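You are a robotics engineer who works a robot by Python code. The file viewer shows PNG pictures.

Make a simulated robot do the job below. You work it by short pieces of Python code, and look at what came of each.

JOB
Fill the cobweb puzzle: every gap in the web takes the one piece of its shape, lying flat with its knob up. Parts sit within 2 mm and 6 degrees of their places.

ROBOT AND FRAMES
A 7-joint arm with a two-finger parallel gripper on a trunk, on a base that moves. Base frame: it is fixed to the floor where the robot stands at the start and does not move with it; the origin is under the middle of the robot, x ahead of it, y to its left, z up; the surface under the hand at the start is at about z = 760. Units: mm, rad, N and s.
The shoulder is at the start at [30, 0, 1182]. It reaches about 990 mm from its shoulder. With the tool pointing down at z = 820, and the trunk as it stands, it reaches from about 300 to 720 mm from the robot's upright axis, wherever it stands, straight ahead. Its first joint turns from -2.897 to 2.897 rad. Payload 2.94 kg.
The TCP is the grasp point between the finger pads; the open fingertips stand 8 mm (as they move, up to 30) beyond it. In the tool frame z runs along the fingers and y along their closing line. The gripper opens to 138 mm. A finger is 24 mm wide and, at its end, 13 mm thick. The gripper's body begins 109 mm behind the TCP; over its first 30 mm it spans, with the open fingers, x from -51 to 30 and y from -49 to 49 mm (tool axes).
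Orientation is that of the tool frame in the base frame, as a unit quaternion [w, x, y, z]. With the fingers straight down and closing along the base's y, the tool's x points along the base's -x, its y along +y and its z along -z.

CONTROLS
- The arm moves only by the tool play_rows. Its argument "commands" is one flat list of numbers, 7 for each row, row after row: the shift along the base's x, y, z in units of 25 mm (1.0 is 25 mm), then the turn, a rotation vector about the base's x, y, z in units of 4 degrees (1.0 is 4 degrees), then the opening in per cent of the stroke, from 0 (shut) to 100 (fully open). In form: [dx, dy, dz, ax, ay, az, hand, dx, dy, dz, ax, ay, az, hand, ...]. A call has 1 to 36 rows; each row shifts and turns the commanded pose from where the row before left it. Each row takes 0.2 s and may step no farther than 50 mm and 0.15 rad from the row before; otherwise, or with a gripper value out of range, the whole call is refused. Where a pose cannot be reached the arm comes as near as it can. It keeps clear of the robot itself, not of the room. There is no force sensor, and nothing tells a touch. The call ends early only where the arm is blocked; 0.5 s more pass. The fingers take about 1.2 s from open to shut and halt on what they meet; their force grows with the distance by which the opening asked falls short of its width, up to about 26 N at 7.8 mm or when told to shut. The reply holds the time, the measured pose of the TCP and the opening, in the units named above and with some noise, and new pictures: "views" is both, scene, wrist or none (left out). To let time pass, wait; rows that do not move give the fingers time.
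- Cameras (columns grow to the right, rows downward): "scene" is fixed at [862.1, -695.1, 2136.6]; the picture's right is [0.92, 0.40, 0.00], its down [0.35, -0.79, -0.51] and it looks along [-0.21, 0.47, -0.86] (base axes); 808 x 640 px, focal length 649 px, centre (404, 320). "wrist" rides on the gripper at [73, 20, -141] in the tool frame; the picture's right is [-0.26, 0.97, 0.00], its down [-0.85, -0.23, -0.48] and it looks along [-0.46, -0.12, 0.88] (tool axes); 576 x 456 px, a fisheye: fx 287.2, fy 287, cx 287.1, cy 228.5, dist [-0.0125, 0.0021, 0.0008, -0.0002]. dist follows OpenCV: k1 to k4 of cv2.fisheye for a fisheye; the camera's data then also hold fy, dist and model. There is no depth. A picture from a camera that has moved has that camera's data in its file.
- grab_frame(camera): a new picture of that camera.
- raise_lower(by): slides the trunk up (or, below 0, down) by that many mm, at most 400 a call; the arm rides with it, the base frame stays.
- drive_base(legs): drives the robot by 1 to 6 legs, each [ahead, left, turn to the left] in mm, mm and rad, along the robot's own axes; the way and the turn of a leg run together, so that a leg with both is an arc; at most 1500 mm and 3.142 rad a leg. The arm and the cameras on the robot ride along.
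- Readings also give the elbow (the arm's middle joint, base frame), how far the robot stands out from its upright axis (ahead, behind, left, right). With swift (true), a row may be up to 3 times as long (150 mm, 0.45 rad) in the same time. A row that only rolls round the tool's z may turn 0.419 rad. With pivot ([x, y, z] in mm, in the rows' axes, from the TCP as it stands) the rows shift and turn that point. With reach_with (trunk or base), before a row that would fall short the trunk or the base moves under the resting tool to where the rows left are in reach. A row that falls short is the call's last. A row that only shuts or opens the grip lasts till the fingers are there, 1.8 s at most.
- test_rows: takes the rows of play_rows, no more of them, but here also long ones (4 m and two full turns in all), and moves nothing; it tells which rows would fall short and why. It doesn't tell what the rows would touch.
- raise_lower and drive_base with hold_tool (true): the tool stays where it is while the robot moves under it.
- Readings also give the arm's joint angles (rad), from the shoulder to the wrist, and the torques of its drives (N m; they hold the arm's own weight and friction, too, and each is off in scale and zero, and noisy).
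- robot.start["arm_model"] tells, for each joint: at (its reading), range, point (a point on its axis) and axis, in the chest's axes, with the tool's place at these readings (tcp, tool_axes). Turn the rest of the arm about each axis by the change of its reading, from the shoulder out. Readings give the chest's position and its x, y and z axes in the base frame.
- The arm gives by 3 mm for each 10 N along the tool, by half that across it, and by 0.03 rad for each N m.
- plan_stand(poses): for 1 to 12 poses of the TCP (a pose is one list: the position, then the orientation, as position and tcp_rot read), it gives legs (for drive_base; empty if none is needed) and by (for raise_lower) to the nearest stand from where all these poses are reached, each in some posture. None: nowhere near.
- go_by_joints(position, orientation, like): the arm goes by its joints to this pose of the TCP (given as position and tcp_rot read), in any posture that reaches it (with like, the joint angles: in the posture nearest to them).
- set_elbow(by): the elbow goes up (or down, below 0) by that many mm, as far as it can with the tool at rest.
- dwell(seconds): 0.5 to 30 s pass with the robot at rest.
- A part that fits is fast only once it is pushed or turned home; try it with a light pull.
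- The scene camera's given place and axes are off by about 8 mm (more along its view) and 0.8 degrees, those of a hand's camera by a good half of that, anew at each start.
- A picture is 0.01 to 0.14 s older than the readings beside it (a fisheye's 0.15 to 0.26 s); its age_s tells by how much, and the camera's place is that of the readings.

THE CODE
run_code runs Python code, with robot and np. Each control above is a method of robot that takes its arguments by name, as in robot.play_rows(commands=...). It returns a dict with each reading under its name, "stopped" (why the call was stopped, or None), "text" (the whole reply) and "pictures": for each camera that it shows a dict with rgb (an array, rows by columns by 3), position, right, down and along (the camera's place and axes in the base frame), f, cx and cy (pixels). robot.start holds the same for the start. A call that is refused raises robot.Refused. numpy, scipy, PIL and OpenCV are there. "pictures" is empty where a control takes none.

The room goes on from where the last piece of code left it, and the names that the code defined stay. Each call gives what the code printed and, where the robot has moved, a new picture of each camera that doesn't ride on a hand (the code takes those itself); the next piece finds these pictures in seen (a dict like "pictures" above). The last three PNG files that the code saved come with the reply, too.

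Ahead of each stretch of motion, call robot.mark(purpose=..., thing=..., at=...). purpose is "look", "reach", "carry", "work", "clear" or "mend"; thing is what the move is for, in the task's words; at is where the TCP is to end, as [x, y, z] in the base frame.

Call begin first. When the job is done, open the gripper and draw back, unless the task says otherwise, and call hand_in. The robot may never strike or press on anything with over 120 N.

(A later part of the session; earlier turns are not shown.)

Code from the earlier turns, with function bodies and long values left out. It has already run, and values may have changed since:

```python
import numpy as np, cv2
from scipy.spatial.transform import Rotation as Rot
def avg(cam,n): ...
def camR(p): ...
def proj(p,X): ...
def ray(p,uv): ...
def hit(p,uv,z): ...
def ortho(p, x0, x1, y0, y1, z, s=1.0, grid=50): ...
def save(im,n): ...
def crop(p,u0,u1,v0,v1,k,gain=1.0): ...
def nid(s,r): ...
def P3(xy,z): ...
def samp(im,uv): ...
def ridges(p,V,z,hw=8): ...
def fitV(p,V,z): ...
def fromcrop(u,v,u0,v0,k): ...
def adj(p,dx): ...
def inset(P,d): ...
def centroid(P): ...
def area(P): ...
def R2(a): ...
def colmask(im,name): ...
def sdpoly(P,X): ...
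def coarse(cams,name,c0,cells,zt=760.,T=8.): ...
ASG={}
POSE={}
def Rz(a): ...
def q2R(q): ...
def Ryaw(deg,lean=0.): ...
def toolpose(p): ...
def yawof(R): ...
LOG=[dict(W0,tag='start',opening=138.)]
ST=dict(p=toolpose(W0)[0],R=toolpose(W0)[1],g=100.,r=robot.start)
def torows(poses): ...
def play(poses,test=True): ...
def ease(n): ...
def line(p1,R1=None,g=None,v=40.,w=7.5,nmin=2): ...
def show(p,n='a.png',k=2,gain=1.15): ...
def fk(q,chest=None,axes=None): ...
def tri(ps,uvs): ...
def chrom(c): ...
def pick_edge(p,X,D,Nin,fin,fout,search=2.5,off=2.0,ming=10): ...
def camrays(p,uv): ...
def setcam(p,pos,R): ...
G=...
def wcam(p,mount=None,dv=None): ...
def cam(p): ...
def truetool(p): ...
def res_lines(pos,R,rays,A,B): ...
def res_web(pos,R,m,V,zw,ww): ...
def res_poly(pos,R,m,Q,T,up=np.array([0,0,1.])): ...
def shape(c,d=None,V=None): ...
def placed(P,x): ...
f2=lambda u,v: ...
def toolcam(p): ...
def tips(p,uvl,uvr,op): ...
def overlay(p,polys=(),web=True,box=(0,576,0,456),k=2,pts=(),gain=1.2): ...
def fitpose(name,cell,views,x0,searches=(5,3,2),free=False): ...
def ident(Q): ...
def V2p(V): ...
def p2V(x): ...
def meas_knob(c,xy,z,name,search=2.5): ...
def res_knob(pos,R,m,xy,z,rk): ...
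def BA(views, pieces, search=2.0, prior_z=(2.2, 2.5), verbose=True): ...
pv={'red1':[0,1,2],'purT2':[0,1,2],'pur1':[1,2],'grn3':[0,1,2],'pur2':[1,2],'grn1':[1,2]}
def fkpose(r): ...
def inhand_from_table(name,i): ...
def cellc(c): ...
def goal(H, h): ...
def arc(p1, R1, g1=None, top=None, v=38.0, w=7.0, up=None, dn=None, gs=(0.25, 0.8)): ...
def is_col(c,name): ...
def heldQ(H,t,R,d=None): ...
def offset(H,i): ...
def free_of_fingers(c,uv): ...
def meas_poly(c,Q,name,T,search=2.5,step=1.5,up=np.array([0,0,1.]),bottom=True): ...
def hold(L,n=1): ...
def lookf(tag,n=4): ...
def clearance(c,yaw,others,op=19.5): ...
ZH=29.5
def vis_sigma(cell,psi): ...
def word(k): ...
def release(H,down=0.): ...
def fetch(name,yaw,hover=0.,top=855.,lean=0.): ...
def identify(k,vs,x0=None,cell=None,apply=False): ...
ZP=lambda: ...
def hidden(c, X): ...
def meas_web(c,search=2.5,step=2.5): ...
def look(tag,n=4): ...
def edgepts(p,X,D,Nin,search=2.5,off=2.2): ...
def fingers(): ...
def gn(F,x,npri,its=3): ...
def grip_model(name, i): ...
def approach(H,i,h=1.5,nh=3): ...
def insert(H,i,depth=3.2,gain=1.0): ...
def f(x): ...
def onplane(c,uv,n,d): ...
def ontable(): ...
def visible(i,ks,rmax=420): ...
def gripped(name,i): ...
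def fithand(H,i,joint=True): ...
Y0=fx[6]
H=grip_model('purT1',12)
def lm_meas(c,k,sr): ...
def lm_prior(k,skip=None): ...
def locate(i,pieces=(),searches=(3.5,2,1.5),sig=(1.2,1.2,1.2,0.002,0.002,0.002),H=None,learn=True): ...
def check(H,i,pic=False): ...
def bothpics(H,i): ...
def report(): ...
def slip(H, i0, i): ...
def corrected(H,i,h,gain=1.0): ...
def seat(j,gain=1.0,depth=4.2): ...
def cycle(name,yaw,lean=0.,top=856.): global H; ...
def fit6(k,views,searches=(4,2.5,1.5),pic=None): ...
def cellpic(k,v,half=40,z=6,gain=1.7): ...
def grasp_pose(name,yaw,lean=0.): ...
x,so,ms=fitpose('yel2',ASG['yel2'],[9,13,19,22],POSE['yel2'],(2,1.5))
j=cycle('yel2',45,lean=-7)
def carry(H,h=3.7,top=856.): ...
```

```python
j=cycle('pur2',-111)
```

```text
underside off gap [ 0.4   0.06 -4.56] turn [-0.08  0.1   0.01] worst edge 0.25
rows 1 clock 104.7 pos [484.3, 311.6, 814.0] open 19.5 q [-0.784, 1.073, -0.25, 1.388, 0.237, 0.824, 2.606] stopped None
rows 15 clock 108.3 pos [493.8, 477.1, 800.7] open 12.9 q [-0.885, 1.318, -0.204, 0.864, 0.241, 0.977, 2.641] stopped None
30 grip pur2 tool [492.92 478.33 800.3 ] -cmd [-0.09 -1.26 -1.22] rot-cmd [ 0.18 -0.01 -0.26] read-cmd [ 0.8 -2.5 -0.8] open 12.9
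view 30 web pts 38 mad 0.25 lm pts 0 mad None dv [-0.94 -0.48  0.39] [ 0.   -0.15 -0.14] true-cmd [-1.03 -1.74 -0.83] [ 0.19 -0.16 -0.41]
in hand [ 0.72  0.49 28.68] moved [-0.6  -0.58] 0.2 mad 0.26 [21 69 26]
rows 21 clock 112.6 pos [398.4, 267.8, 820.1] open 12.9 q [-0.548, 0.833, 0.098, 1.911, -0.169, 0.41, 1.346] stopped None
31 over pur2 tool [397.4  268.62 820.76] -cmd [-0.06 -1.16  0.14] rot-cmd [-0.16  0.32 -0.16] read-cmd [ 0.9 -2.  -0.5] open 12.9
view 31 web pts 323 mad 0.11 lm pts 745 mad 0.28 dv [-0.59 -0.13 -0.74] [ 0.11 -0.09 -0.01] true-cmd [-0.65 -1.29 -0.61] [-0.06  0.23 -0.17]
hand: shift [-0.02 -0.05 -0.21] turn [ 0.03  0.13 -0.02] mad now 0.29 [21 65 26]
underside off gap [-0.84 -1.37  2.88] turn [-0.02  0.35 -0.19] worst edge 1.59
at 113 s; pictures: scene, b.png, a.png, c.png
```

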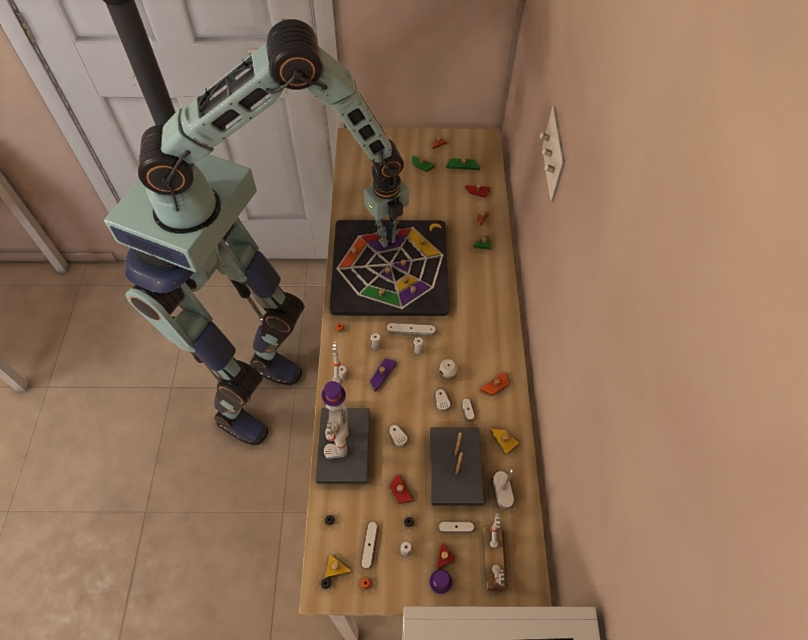

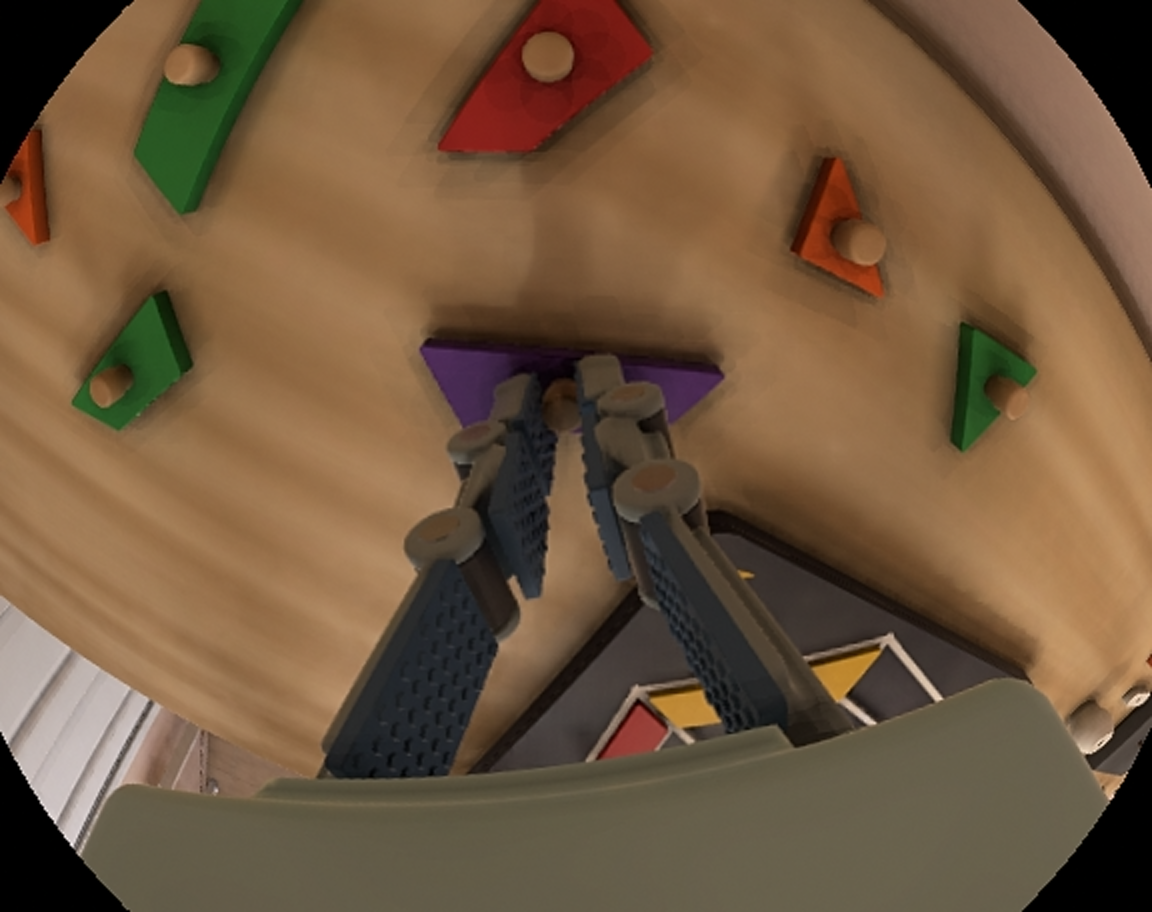

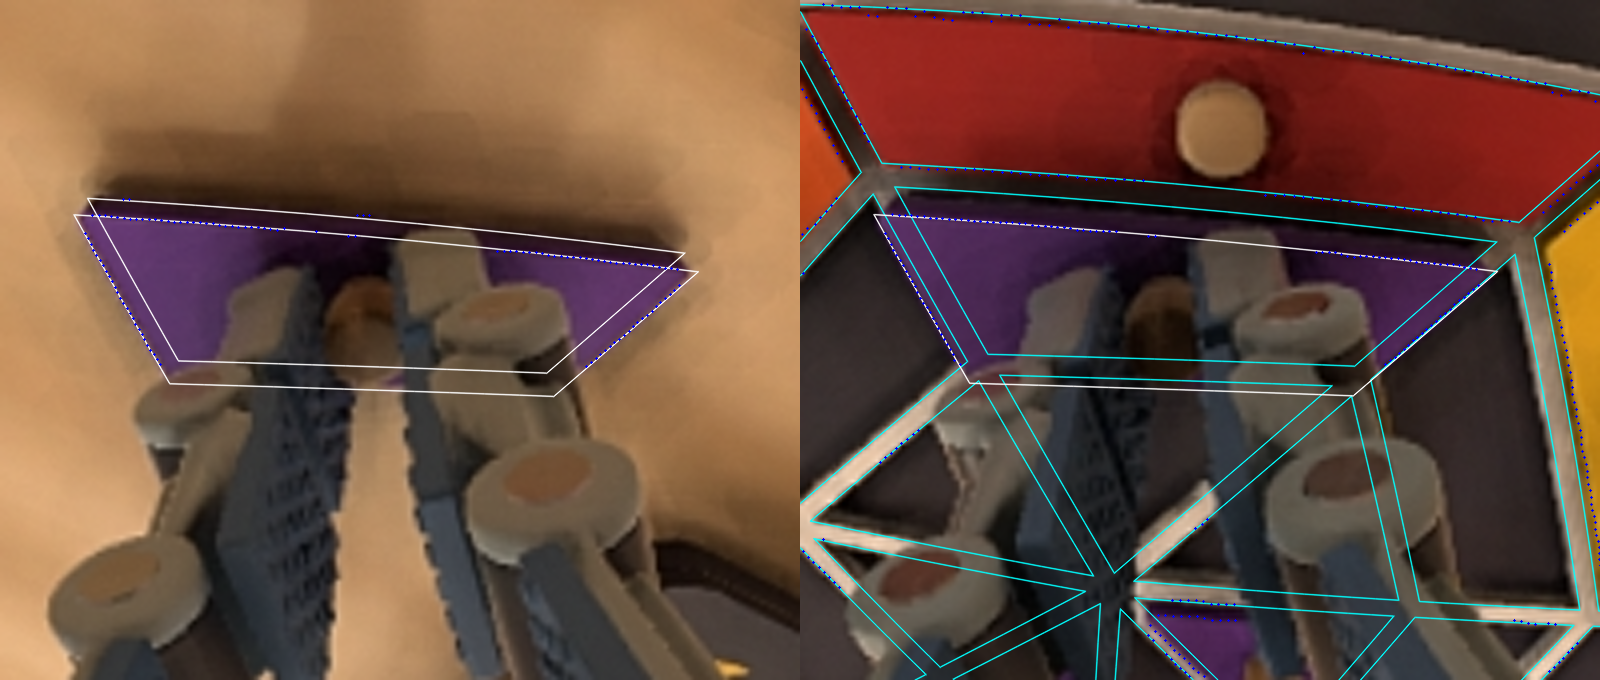

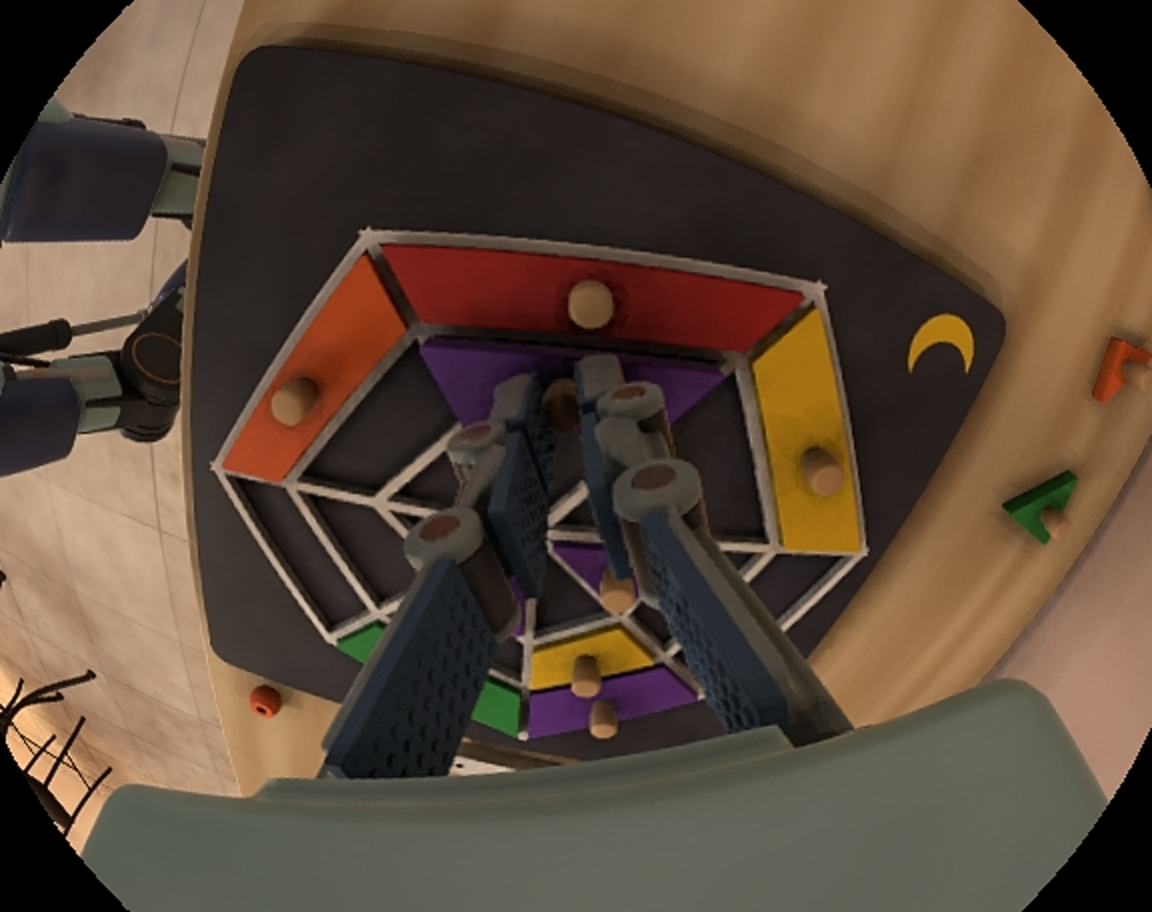

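```python
i=seat(j,0.92)
```

```text
rows 6 clock 113.9 pos [397.6, 269.9, 812.5] open 12.9 q [-0.552, 0.848, 0.093, 1.913, -0.171, 0.382, 1.346] stopped None
32 in pur2 tool [399.35 268.08 812.34] -cmd [ 1.22 -2.95 -1.2 ] rot-cmd [ 0.11 -0.03 -0.3 ] read-cmd [-0.5 -1.1 -1. ] open 12.9
view 32 web pts 379 mad 0.11 lm pts 735 mad 0.28 dv [-1.64  0.61  0.28] [ 0.16 -0.06  0.05] true-cmd [-0.42 -2.34 -0.92] [ 0.27 -0.09 -0.25]
hand: shift [-0.04  0.02 -0.17] turn [0.04 0.1  0.01] mad now 0.24 [21 69 26]
underside off gap [ 0.38 -0.88 -4.48] turn [ 0.32 -0.17 -0.15] worst edge 1.0
[0.59, -13.16, -0.05, -4.47, -0.07, 0.64, 0.02] [-0.49, -13.8, 0.78, -5.24, 0.13, 0.21, 0.03]
at 114 s; pictures: scene, a.png
```

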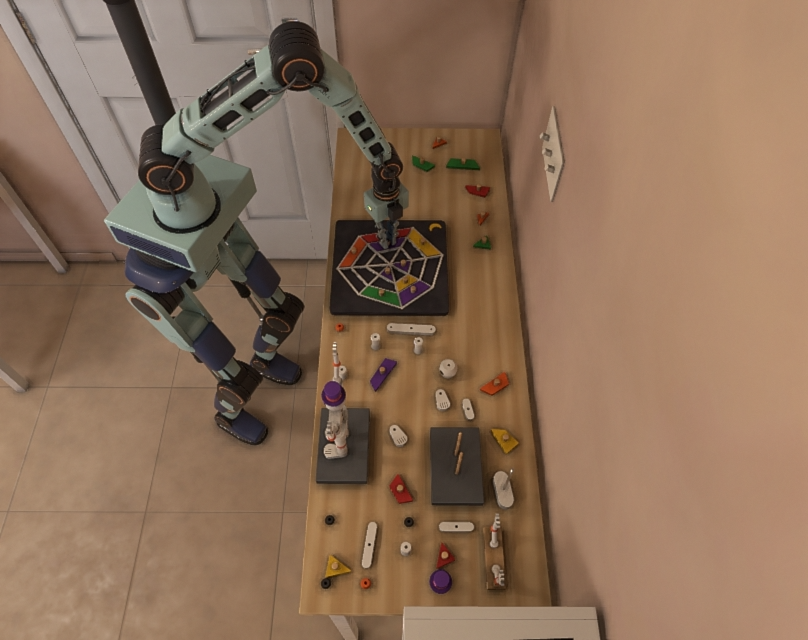

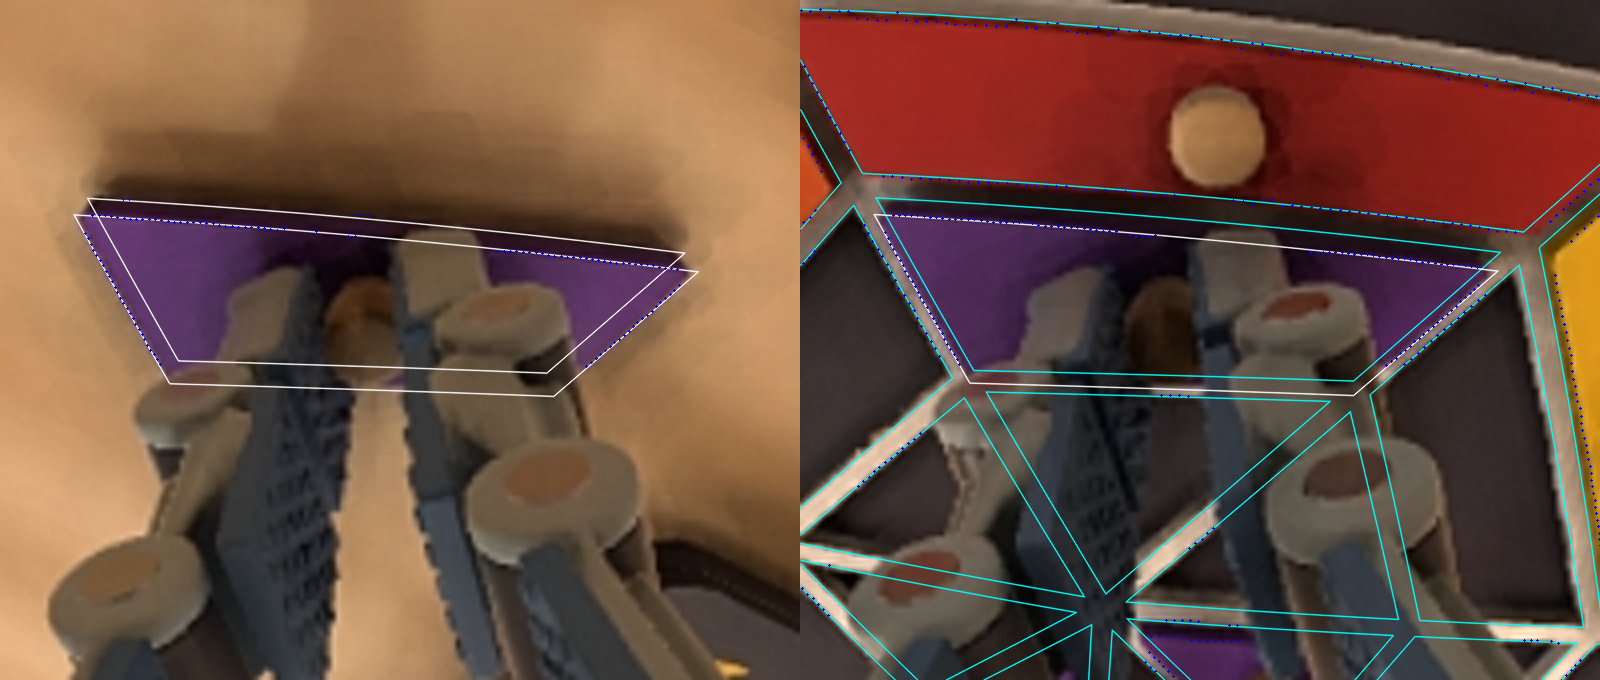

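```python
_carry=carry
def carry(H,h=4.8,top=856.): return _carry(H,h,top)
def insert(H,i,depth=4.2,gain=1.0):
    t,R=truetool(LOG[i]); Rp=R@H['R']; h0=(t+R@H['p']-Rp[:,2]*G['T'])[2]-G['zw']
    hs=[h0-1.2,(h0-1.2)*0.4,-1.0,-depth] if h0>2.2 else [min(h0,1.0),-1.2,-depth]
    play(hold([(*corrected(H,i,h,gain),0.) for h in hs],2),False); return lookf('in '+H['name'])
j=cycle('grn1',-68)
```

```text
underside off gap [ 0.38 -0.88 -4.48] turn [ 0.32 -0.17 -0.15] worst edge 1.0
rows 1 clock 114.5 pos [397.4, 267.5, 812.1] open 19.2 q [-0.55, 0.848, 0.093, 1.913, -0.171, 0.382, 1.346] stopped None
rows 21 clock 119.3 pos [363.6, 589.8, 800.1] open 12.8 q [-1.073, 1.367, -0.044, 0.737, 0.051, 1.042, 2.227] stopped None
33 grip grn1 tool [362.33 590.67 801.7 ] -cmd [-1.09 -2.12  0.18] rot-cmd [-0.18  0.24 -0.14] read-cmd [ 0.2 -3.  -1.4] open 12.8
view 33 web pts 0 mad 0.14 lm pts 0 mad None dv [-0.27 -0.53 -0.14] [ 0.    0.07 -0.07] true-cmd [-1.36 -2.64  0.04] [-0.17  0.31 -0.21]
in hand [ 1.26  0.52 29.53] moved [-2.15 -1.2 ] -0.74 mad 0.16 [ 7 47 26  3]
rows 23 clock 124.0 pos [360.9, 210.0, 821.9] open 12.8 q [-0.384, 0.763, 0.215, 2.135, -0.557, 0.304, 0.668] stopped None
34 over grn1 tool [360.49 210.55 820.94] -cmd [-0.07  0.01 -1.65] rot-cmd [-0.31 -0.08 -0.28] read-cmd [ 0.3 -0.5 -0.7] open 12.8
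view 34 web pts 379 mad 0.11 lm pts 720 mad 0.23 dv [ 0.85 -0.85  0.56] [-0.05  0.03  0.11] true-cmd [ 0.78 -0.83 -1.1 ] [-0.36 -0.05 -0.17]
hand: shift [-0.04 -0.08  0.03] turn [-0.01  0.04 -0.14] mad now 0.34 [ 7 38 26  3]
underside off gap [ 0.77 -1.15  3.73] turn [-0.37 -0.01 -0.31] worst edge 1.36
at 124 s; pictures: scene, b.png, a.png, c.png
```

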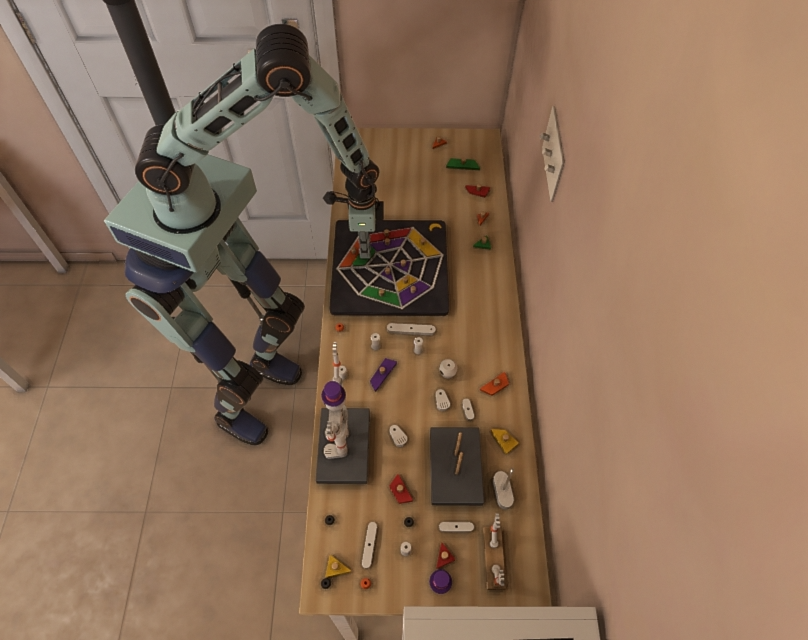

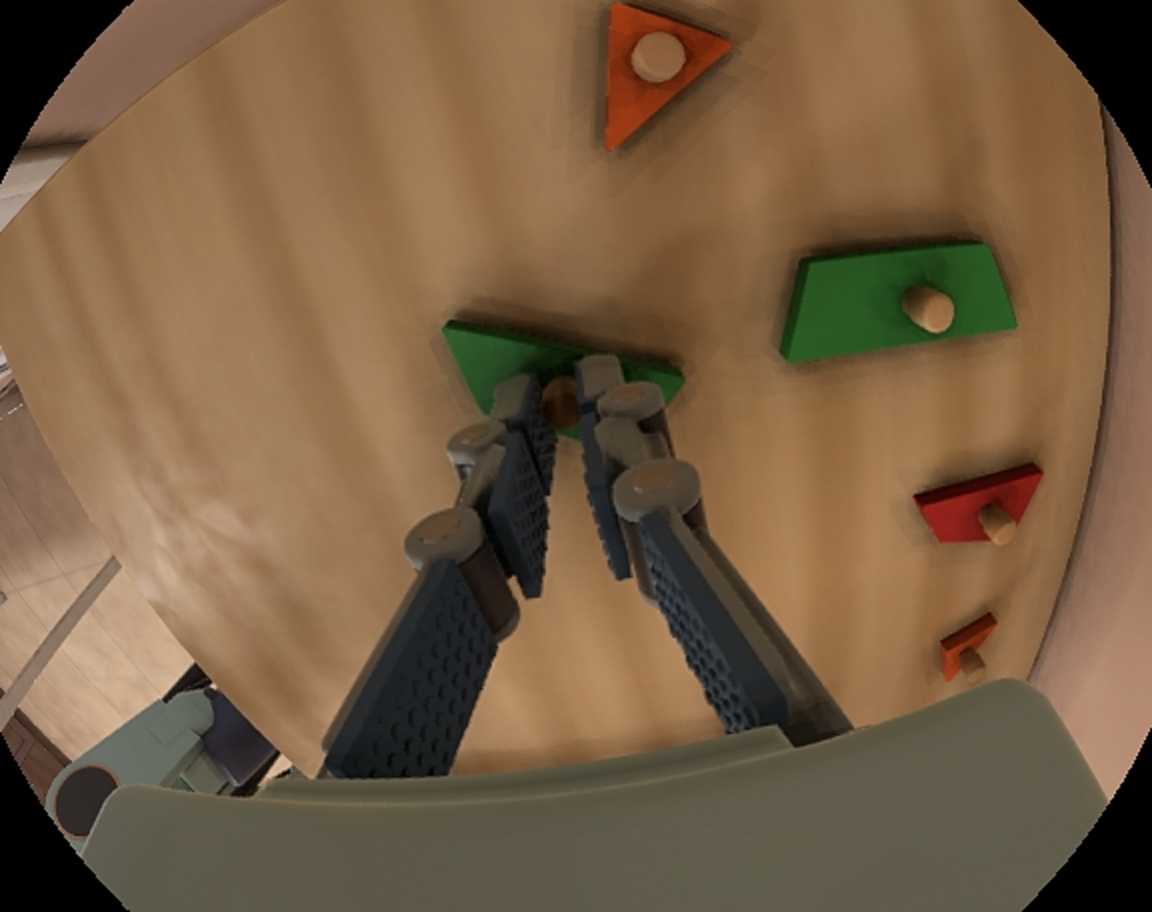

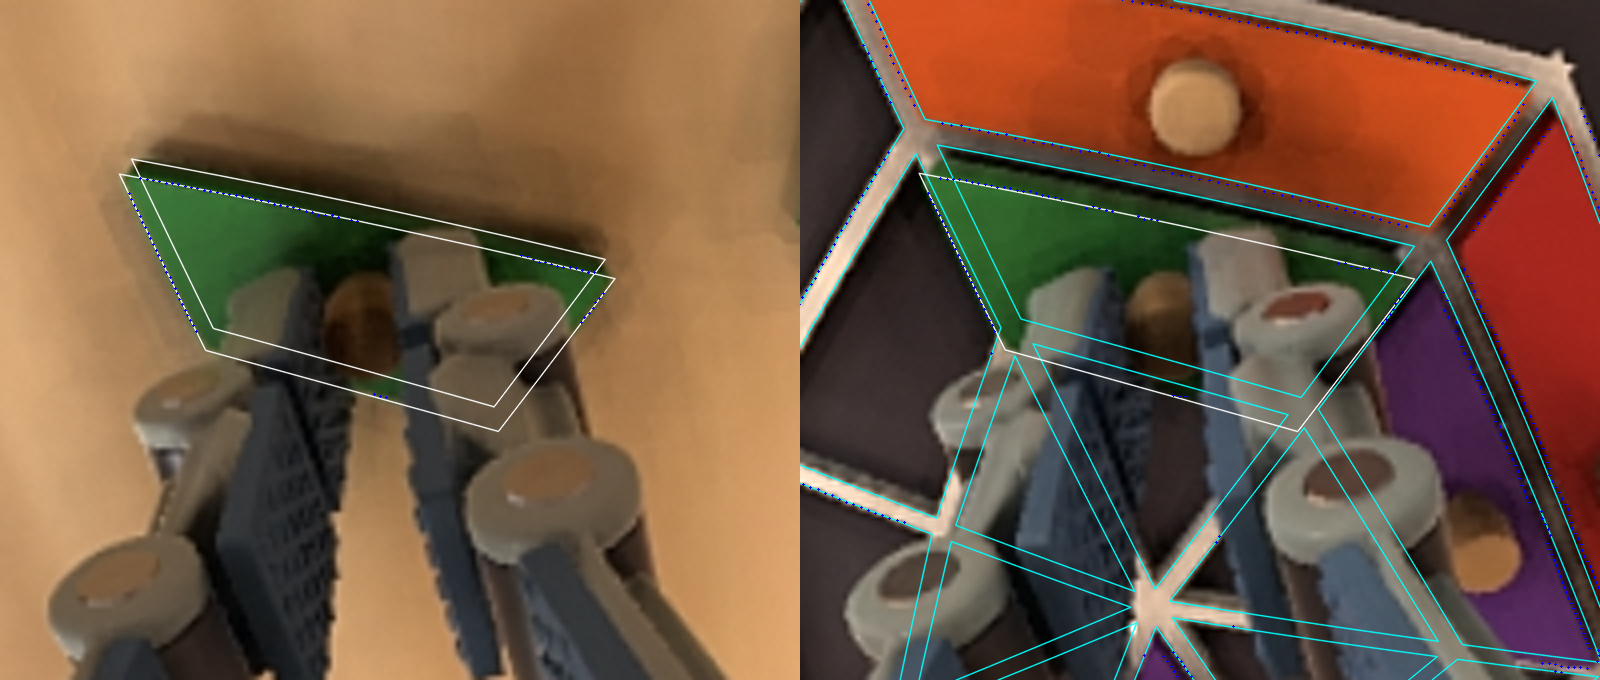

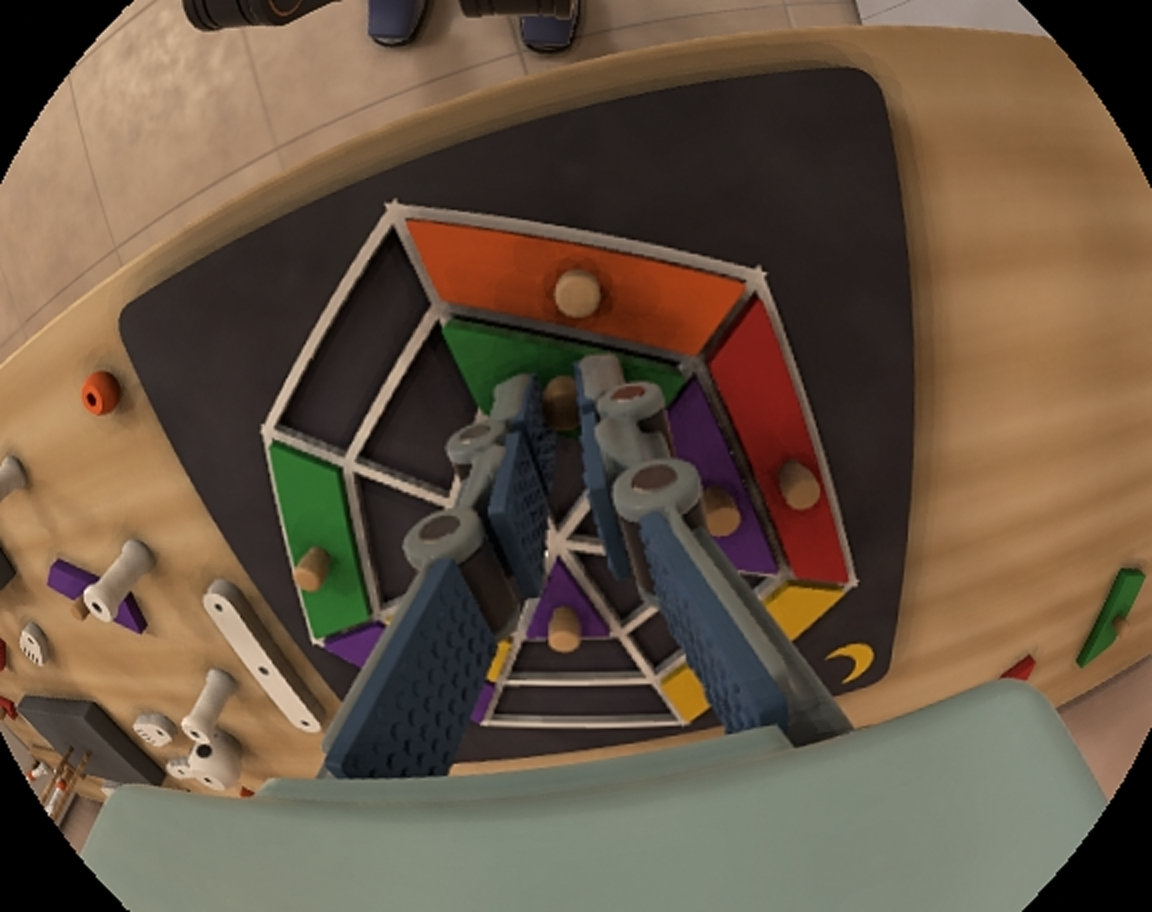

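```python
i=seat(j,1.0)
def from_corners(k,v,uvs,apply=True):
    Q=hit(cam(LOG[v]),np.array([f2(*u) for u in uvs]),G['zp'])[:,:2]
    if area(Q)<0: Q=Q[::-1]
    e,c,x=ident(Q)[0]; return identify(k,[v],x,c,apply)
from_corners('orT1',33,[(612,3),(733,46),(609,153)])
for k in ['grn2','red2','orT2','grnT']: identify(k,[30,33] if k!='grnT' else [27,30])
```

```text
rows 6 clock 125.3 pos [360.1, 209.6, 815.4] open 12.8 q [-0.377, 0.777, 0.213, 2.135, -0.56, 0.283, 0.663] stopped None
35 in grn1 tool [360.94 210.53 815.68] -cmd [ 1.15 -1.04  1.02] rot-cmd [-0.03  0.17 -0.35] read-cmd [ 0.3 -2.   0.7] open 12.8
view 35 web pts 340 mad 0.12 lm pts 744 mad 0.24 dv [-0.4  -1.07  0.26] [ 0.1  -0.08  0.  ] true-cmd [ 0.75 -2.11  1.28] [ 0.06  0.09 -0.35]
hand: shift [-0.16 -0.06 -0.  ] turn [ 0.01  0.05 -0.13] mad now 0.51 [ 7 49 26]
underside off gap [-0.25 -0.97 -1.85] turn [ 0.26  0.14 -0.29] worst edge 0.71
[-1.2, -10.21, 1.02, -1.31, 0.1, 0.16, 0.06] [-0.2, -12.58, 1.48, -3.61, 0.19, 0.14, -0.02]
orT1 (4, 0) [52.1 37.2 47.4] rms 0.11 [((4, 0), 0.1, 105), ((5, 0), 2.4, 62), ((3, 0), 2.9, -77)] [375.35 694.61   1.84] [31 17 28]
grn2 (5, 2) [ 34.1 101.   38.   71.6] rms 0.21 [((5, 2), 0.4, -80), ((3, 2), 3.6, 14), ((4, 2), 4.7, -41)] [473.54 640.37  -1.39] [ 57 163  21  67]
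red2 (3, 1) [37.4 72.6 27.1 45.8] rms 0.16 [((3, 1), 0.4, -167), ((1, 1), 3.9, -70), ((6, 1), 3.9, 46)] [550.35 561.05  -2.91] [25 35 27 44]
orT2 (2, 0) [51.  36.3 34.8] rms 0.15 [((2, 0), 0.2, -130), ((3, 0), 2.5, -45), ((1, 0), 5.0, 51)] [594.49 470.65  -2.27] [43 78 44]
grnT (6, 0) [50.3 44.4 53. ] rms 0.18 [((6, 0), 0.3, -23), ((0, 0), 2.4, 154), ((5, 0), 2.8, 26)] [628.45 387.02  -0.39] [78 41 82]
at 125 s; pictures: scene, a.png
```

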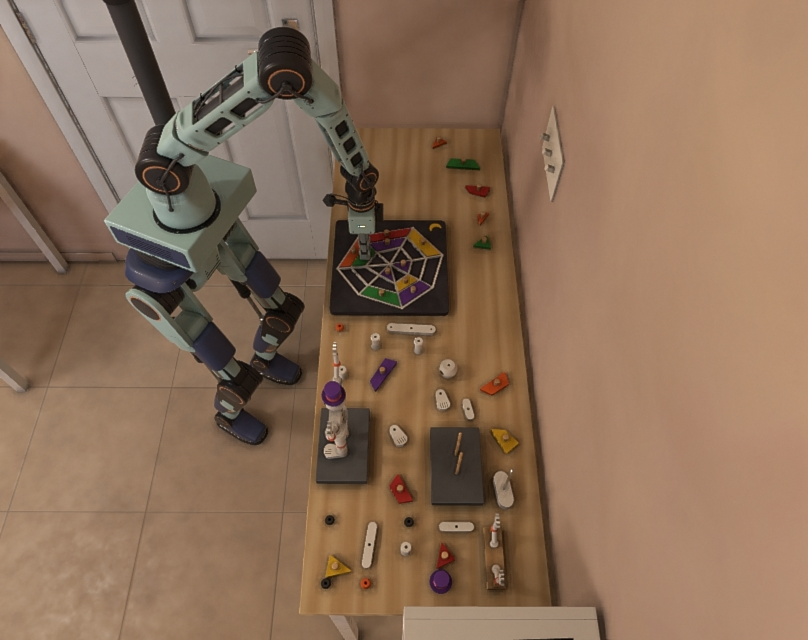

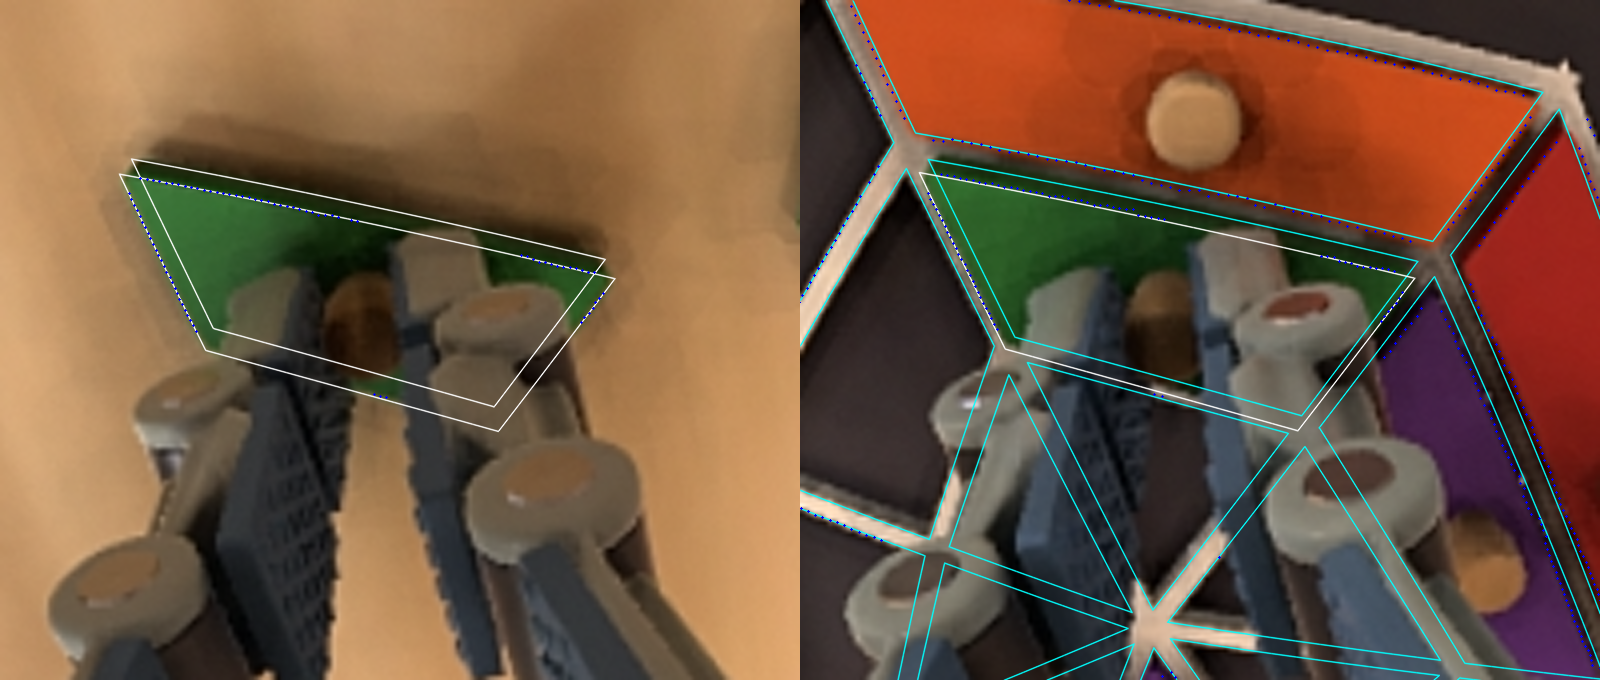

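```python
H2=dict(H); fithand(H2,i,False); offset(H2,i)
t,R=truetool(LOG[i]); Rp=R@H2['R']; Q=heldQ(H2,t,R)-Rp[:,2]*G['T']; print((Q[:,2]-G['zw']).round(2)); print(shape(ASG[H['name']]).round(1)); print((Q[:,:2]-shape(ASG[H['name']])-cellc(ASG[H['name']])).round(2))
H3=dict(H); fithand(H3,j,False); offset(H3,j)
save(np.hstack([crop(LOG[v],205,365,140,260,5,1.9) for v in (j,i)]),'a.png')
```

```text
hand: shift [-0.75 -0.33  0.37] turn [ 1.02  2.65 -0.08] mad now 0.2 [ 7 50 26]
underside off gap [-1.25 -1.08 -1.47] turn [ 1.27  2.75 -0.24] worst edge 1.34
[-1.86 -0.14 -1.58 -2.58]
[[ 19.4  24.5]
 [-10.3  37.9]
 [-16.6 -40.8]
 [ 11.5 -25. ]]
[[-1.16 -1.16]
 [-1.06 -1.05]
 [-1.42 -1.01]
 [-1.38 -1.12]]
hand: shift [-0.33 -0.15  0.53] turn [-0.44  1.35 -0.6 ] mad now 0.17 [ 7 39 26  3]
underside off gap [ 0.26 -1.28  4.24] turn [-0.8   1.3  -0.78] worst edge 1.21
at 125 s; pictures: a.png
```

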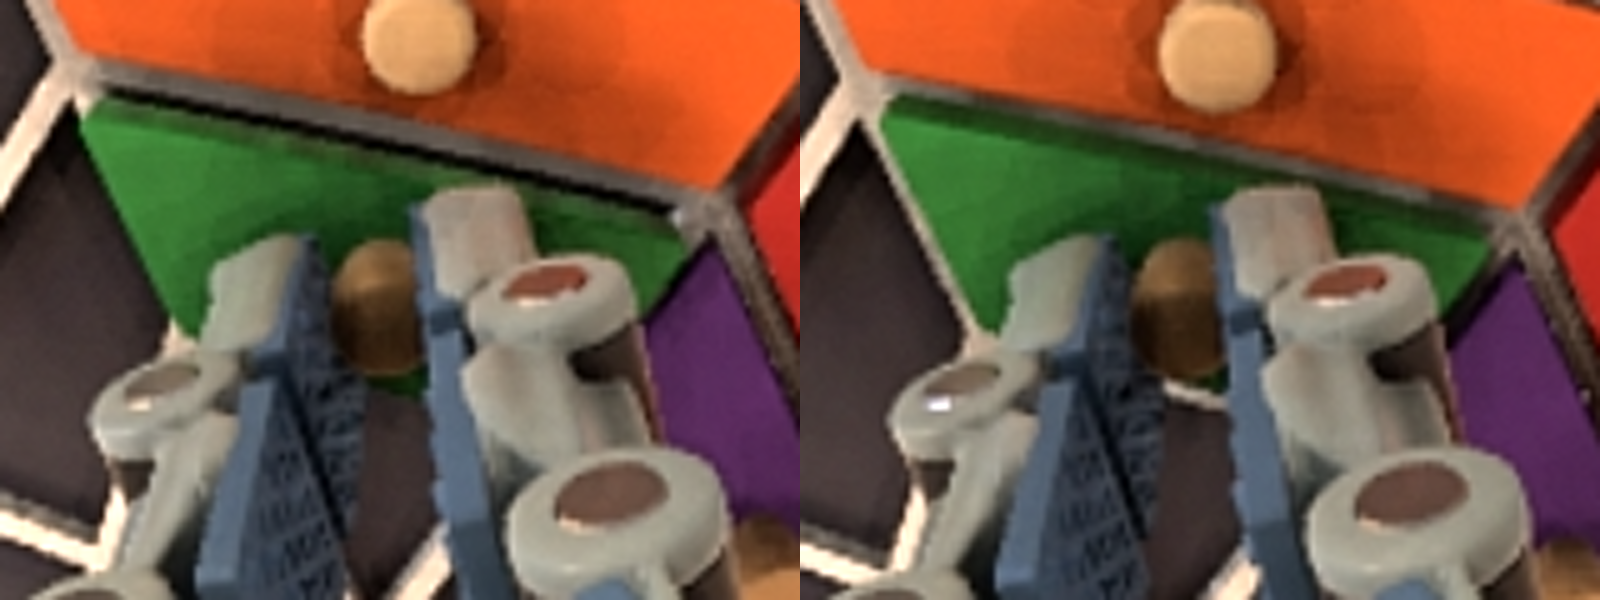

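```python
def nudge(d,up=1.3,down=0.8,yaw=0.):
    p,R=ST['p'],Rz(np.radians(yaw))@ST['R']; d=np.r_[d,0.]; Z=np.array([0,0,1.])
    robot.mark(purpose='mend',thing=word(H['name'])+' caught on a thread',at=(p+d-Z*down).round(1).tolist())
    play(hold([(p+d*0.5+Z*up,R,0.),(p+d+Z*up,R,0.),(p+d-Z*down,R,0.)],2),False); i=lookf('in '+H['name']); check(H,i); bothpics(H,i); print(LOG[i]['fkq']); return i
i=nudge([0.9,0.9]); H2=dict(H); fithand(H2,i,False); offset(H2,i)
```

```text
rows 5 clock 126.4 pos [360.3, 209.6, 815.1] open 12.8 q [-0.375, 0.778, 0.215, 2.131, -0.559, 0.286, 0.661] stopped None
36 in grn1 tool [361.13 210.6  815.45] -cmd [ 0.43 -1.86  1.59] rot-cmd [-0.1   0.26 -0.32] read-cmd [-0.4 -2.9  1.2] open 12.8
view 36 web pts 365 mad 0.16 lm pts 746 mad 0.23 dv [-0.25 -1.18  0.09] [ 0.1  -0.08 -0.05] true-cmd [ 0.18 -3.04  1.68] [ 0.    0.18 -0.36]
hand: shift [-0.16 -0.02  0.  ] turn [ 0.02  0.04 -0.15] mad now 0.63 [ 7 49 26]
underside off gap [ 0.03 -1.   -2.24] turn [ 0.2   0.22 -0.32] worst edge 0.87
[-0.51, -10.78, 1.32, -2.77, 0.09, -0.01, -0.01]
hand: shift [-0.94 -0.37  0.44] turn [ 1.65  4.15 -0.03] mad now 0.18 [ 7 49 26  1]
underside off gap [-1.39 -1.09 -1.77] turn [ 1.84  4.33 -0.21] worst edge 1.45
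at 126 s; pictures: scene, a.png
```

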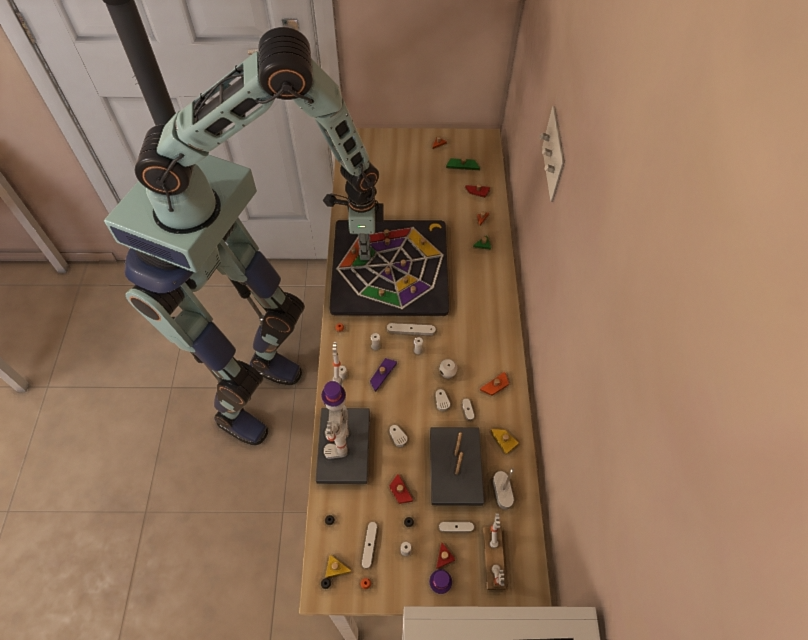

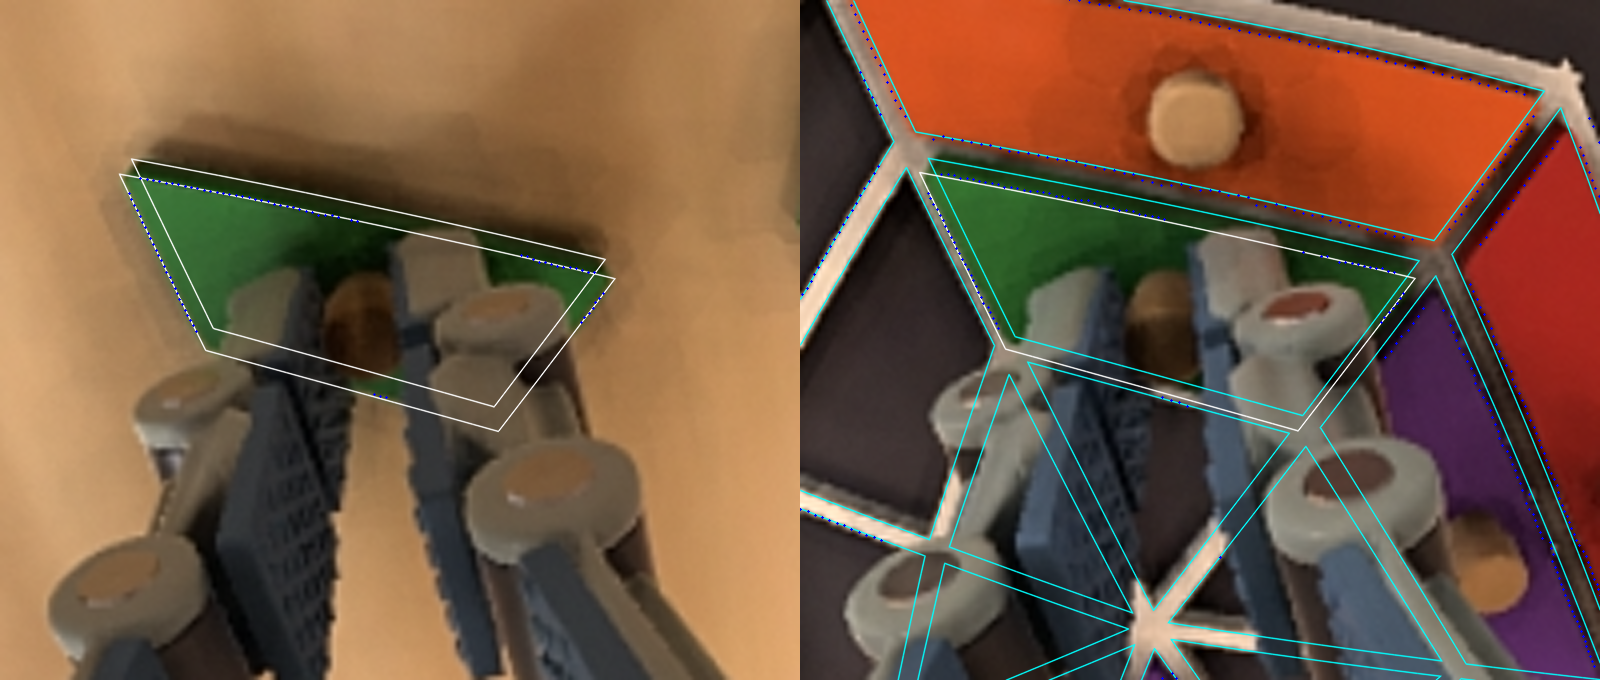

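```python
def refit(H,i):
    # the piece has pivoted about its knob: fit it anew and take that as the grip
    p=LOG[i]; c=cam(p); t,R=truetool(p); name=H['name']; K=np.array([0,0,10.])
    def mk(x):
        Rn=H['R0']@Rot.from_rotvec(x[3:]).as_matrix(); return dict(H,p=H['p0']+H['R0']@(K+x[:3])-Rn@K,R=Rn)
    x=np.zeros(6)
    for sr in (4,2.5,1.5):
        m=meas_poly(c,heldQ(mk(x),t,R),name,G['T'],sr,1.0,bottom=False)
        def F(x):
            h=mk(x); return np.r_[res_poly(c['position'],camR(c),m,heldQ(h,t,R),G['T'],(R@h['R'])[:,2])/0.9,x/[0.15,0.15,0.2,0.02,0.08,0.03]]
        x,f0=gn(F,x,6)
    h=mk(x); h['m']=m; print('pivot fit: knob shift',x[:3].round(2),'turn',np.degrees(x[3:]).round(2),'mad',round(1.33*np.median(np.abs(f0[:-6])),2)); return h
for v in (34,35,36): offset(refit(H,v),v)
p=ST['p']; play(hold(line(p+[0.2,-0.6,6.5]),3),False); j=lookf('over again'); locate(j,H=H); H2=refit(H,j); offset(H2,j); bothpics(H2,j); print(LOG[j]['fkq'])
```

```text
pivot fit: knob shift [ 0.01 -0.04  0.05] turn [-0.48  0.67 -0.53] mad 0.24
underside off gap [ 0.6  -1.27  3.75] turn [-0.84  0.63 -0.71] worst edge 1.37
pivot fit: knob shift [-0.05 -0.05  0.02] turn [-0.59  3.31 -0.68] mad 0.24
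underside off gap [-1.22 -1.15 -1.8 ] turn [-0.33  3.4  -0.83] worst edge 1.7
pivot fit: knob shift [-0.03 -0.05  0.04] turn [-0.37  4.27 -0.7 ] mad 0.22
underside off gap [-1.25 -1.14 -2.15] turn [-0.18  4.45 -0.87] worst edge 1.74
rows 5 clock 127.5 pos [359.7, 210.2, 818.3] open 12.8 q [-0.375, 0.768, 0.216, 2.136, -0.555, 0.293, 0.66] stopped None
37 over again tool [360.11 208.68 819.43] -cmd [-0.78 -3.19 -0.93] rot-cmd [-0.14  0.19 -0.41] read-cmd [-1.2 -1.7 -2.1] open 12.8
view 37 web pts 377 mad 0.12 lm pts 738 mad 0.23 dv [ 0.33  0.59 -0.34] [ 0.05 -0.08  0.03] true-cmd [-0.46 -2.6  -1.26] [-0.1   0.11 -0.38]
pivot fit: knob shift [ 0.01 -0.03  0.03] turn [-0.15  4.57 -0.7 ] mad 0.32
underside off gap [-1.7  -1.27  1.41] turn [-0.05  4.68 -0.89] worst edge 2.19
[-0.43, -12.04, 1.36, -3.49, 0.1, 0.04, 0.01]
at 128 s; pictures: scene, a.png
```

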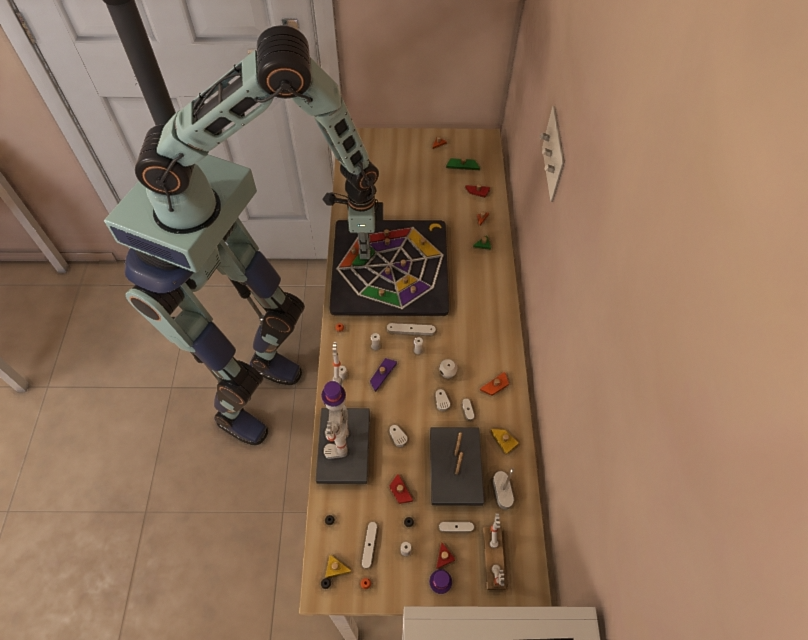

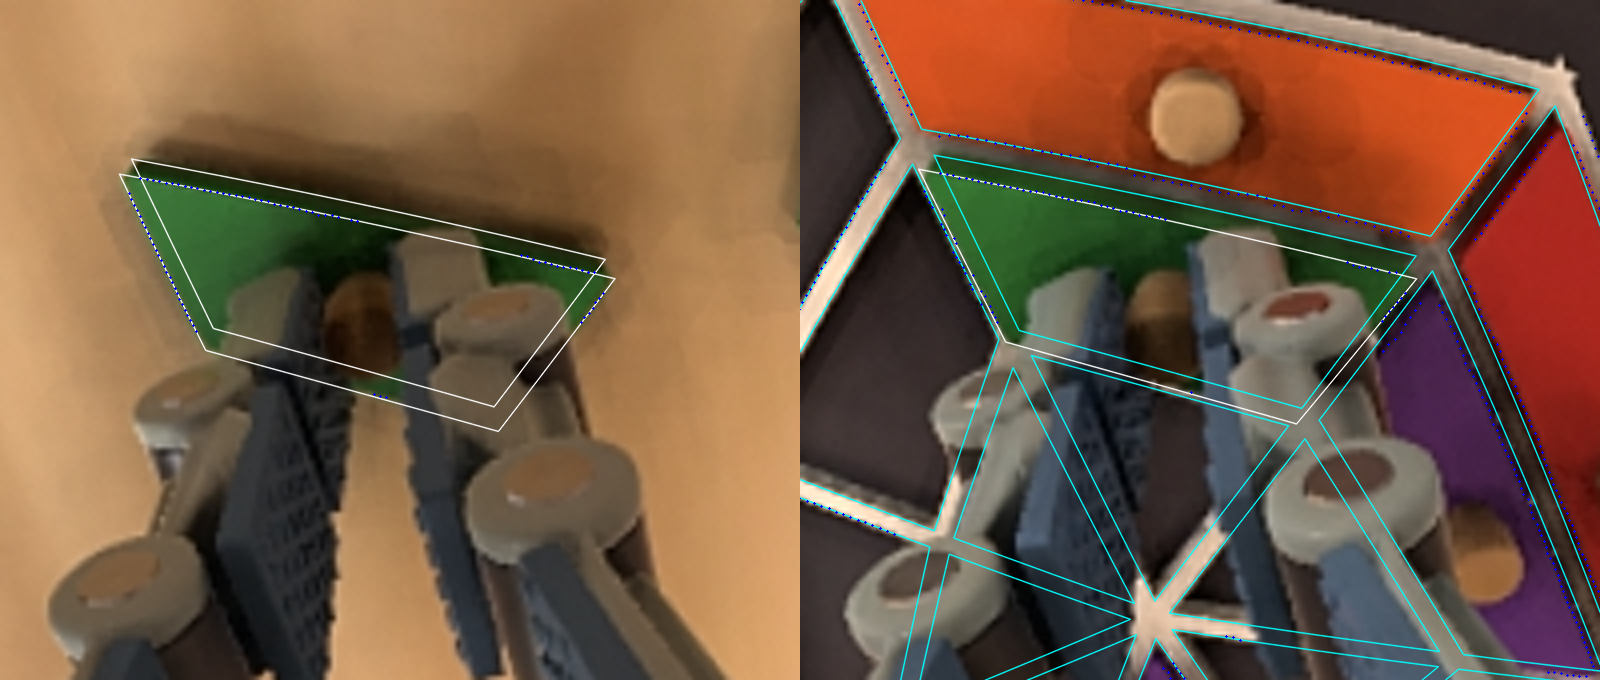

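```python
def adopt(H,h):
    H.update(p=h['p'],R=h['R'],p0=h['p'].copy(),R0=h['R'].copy(),m0=h['m'],m=h['m'])
adopt(H,H2)
tp,tR=corrected(H,j,2.4); play(hold(line(tp,tR,nmin=3),3),False); j=lookf('low grn1'); check(H,j); offset(refit(H,j),j); bothpics(H,j)
```

```text
rows 6 clock 128.8 pos [358.2, 211.6, 821.0] open 12.8 q [-0.543, 0.733, 0.07, 2.199, -0.6, 0.173, 0.757] stopped None
38 low grn1 tool [358.86 211.71 821.19] -cmd [-0.72 -1.43 -0.27] rot-cmd [-0.22 -0.21 -0.11] read-cmd [-1.4 -1.5 -0.5] open 12.8
view 38 web pts 361 mad 0.14 lm pts 694 mad 0.23 dv [ 0.82 -1.02  0.23] [ 0.03 -0.07  0.  ] true-cmd [ 0.1  -2.45 -0.04] [-0.19 -0.29 -0.11]
hand: shift [ 0.01 -0.15  0.05] turn [ 0.04  0.04 -0.04] mad now 0.22 [ 7 43 26  1]
underside off gap [ 0.82 -0.09  3.68] turn [-0.1  -0.16  0.1 ] worst edge 0.87
pivot fit: knob shift [ 0.04 -0.04  0.05] turn [-0.31  0.1  -0.16] mad 0.2
underside off gap [ 0.83 -0.08  3.68] turn [-0.46 -0.09 -0.02] worst edge 0.84
at 129 s; pictures: scene, a.png
```

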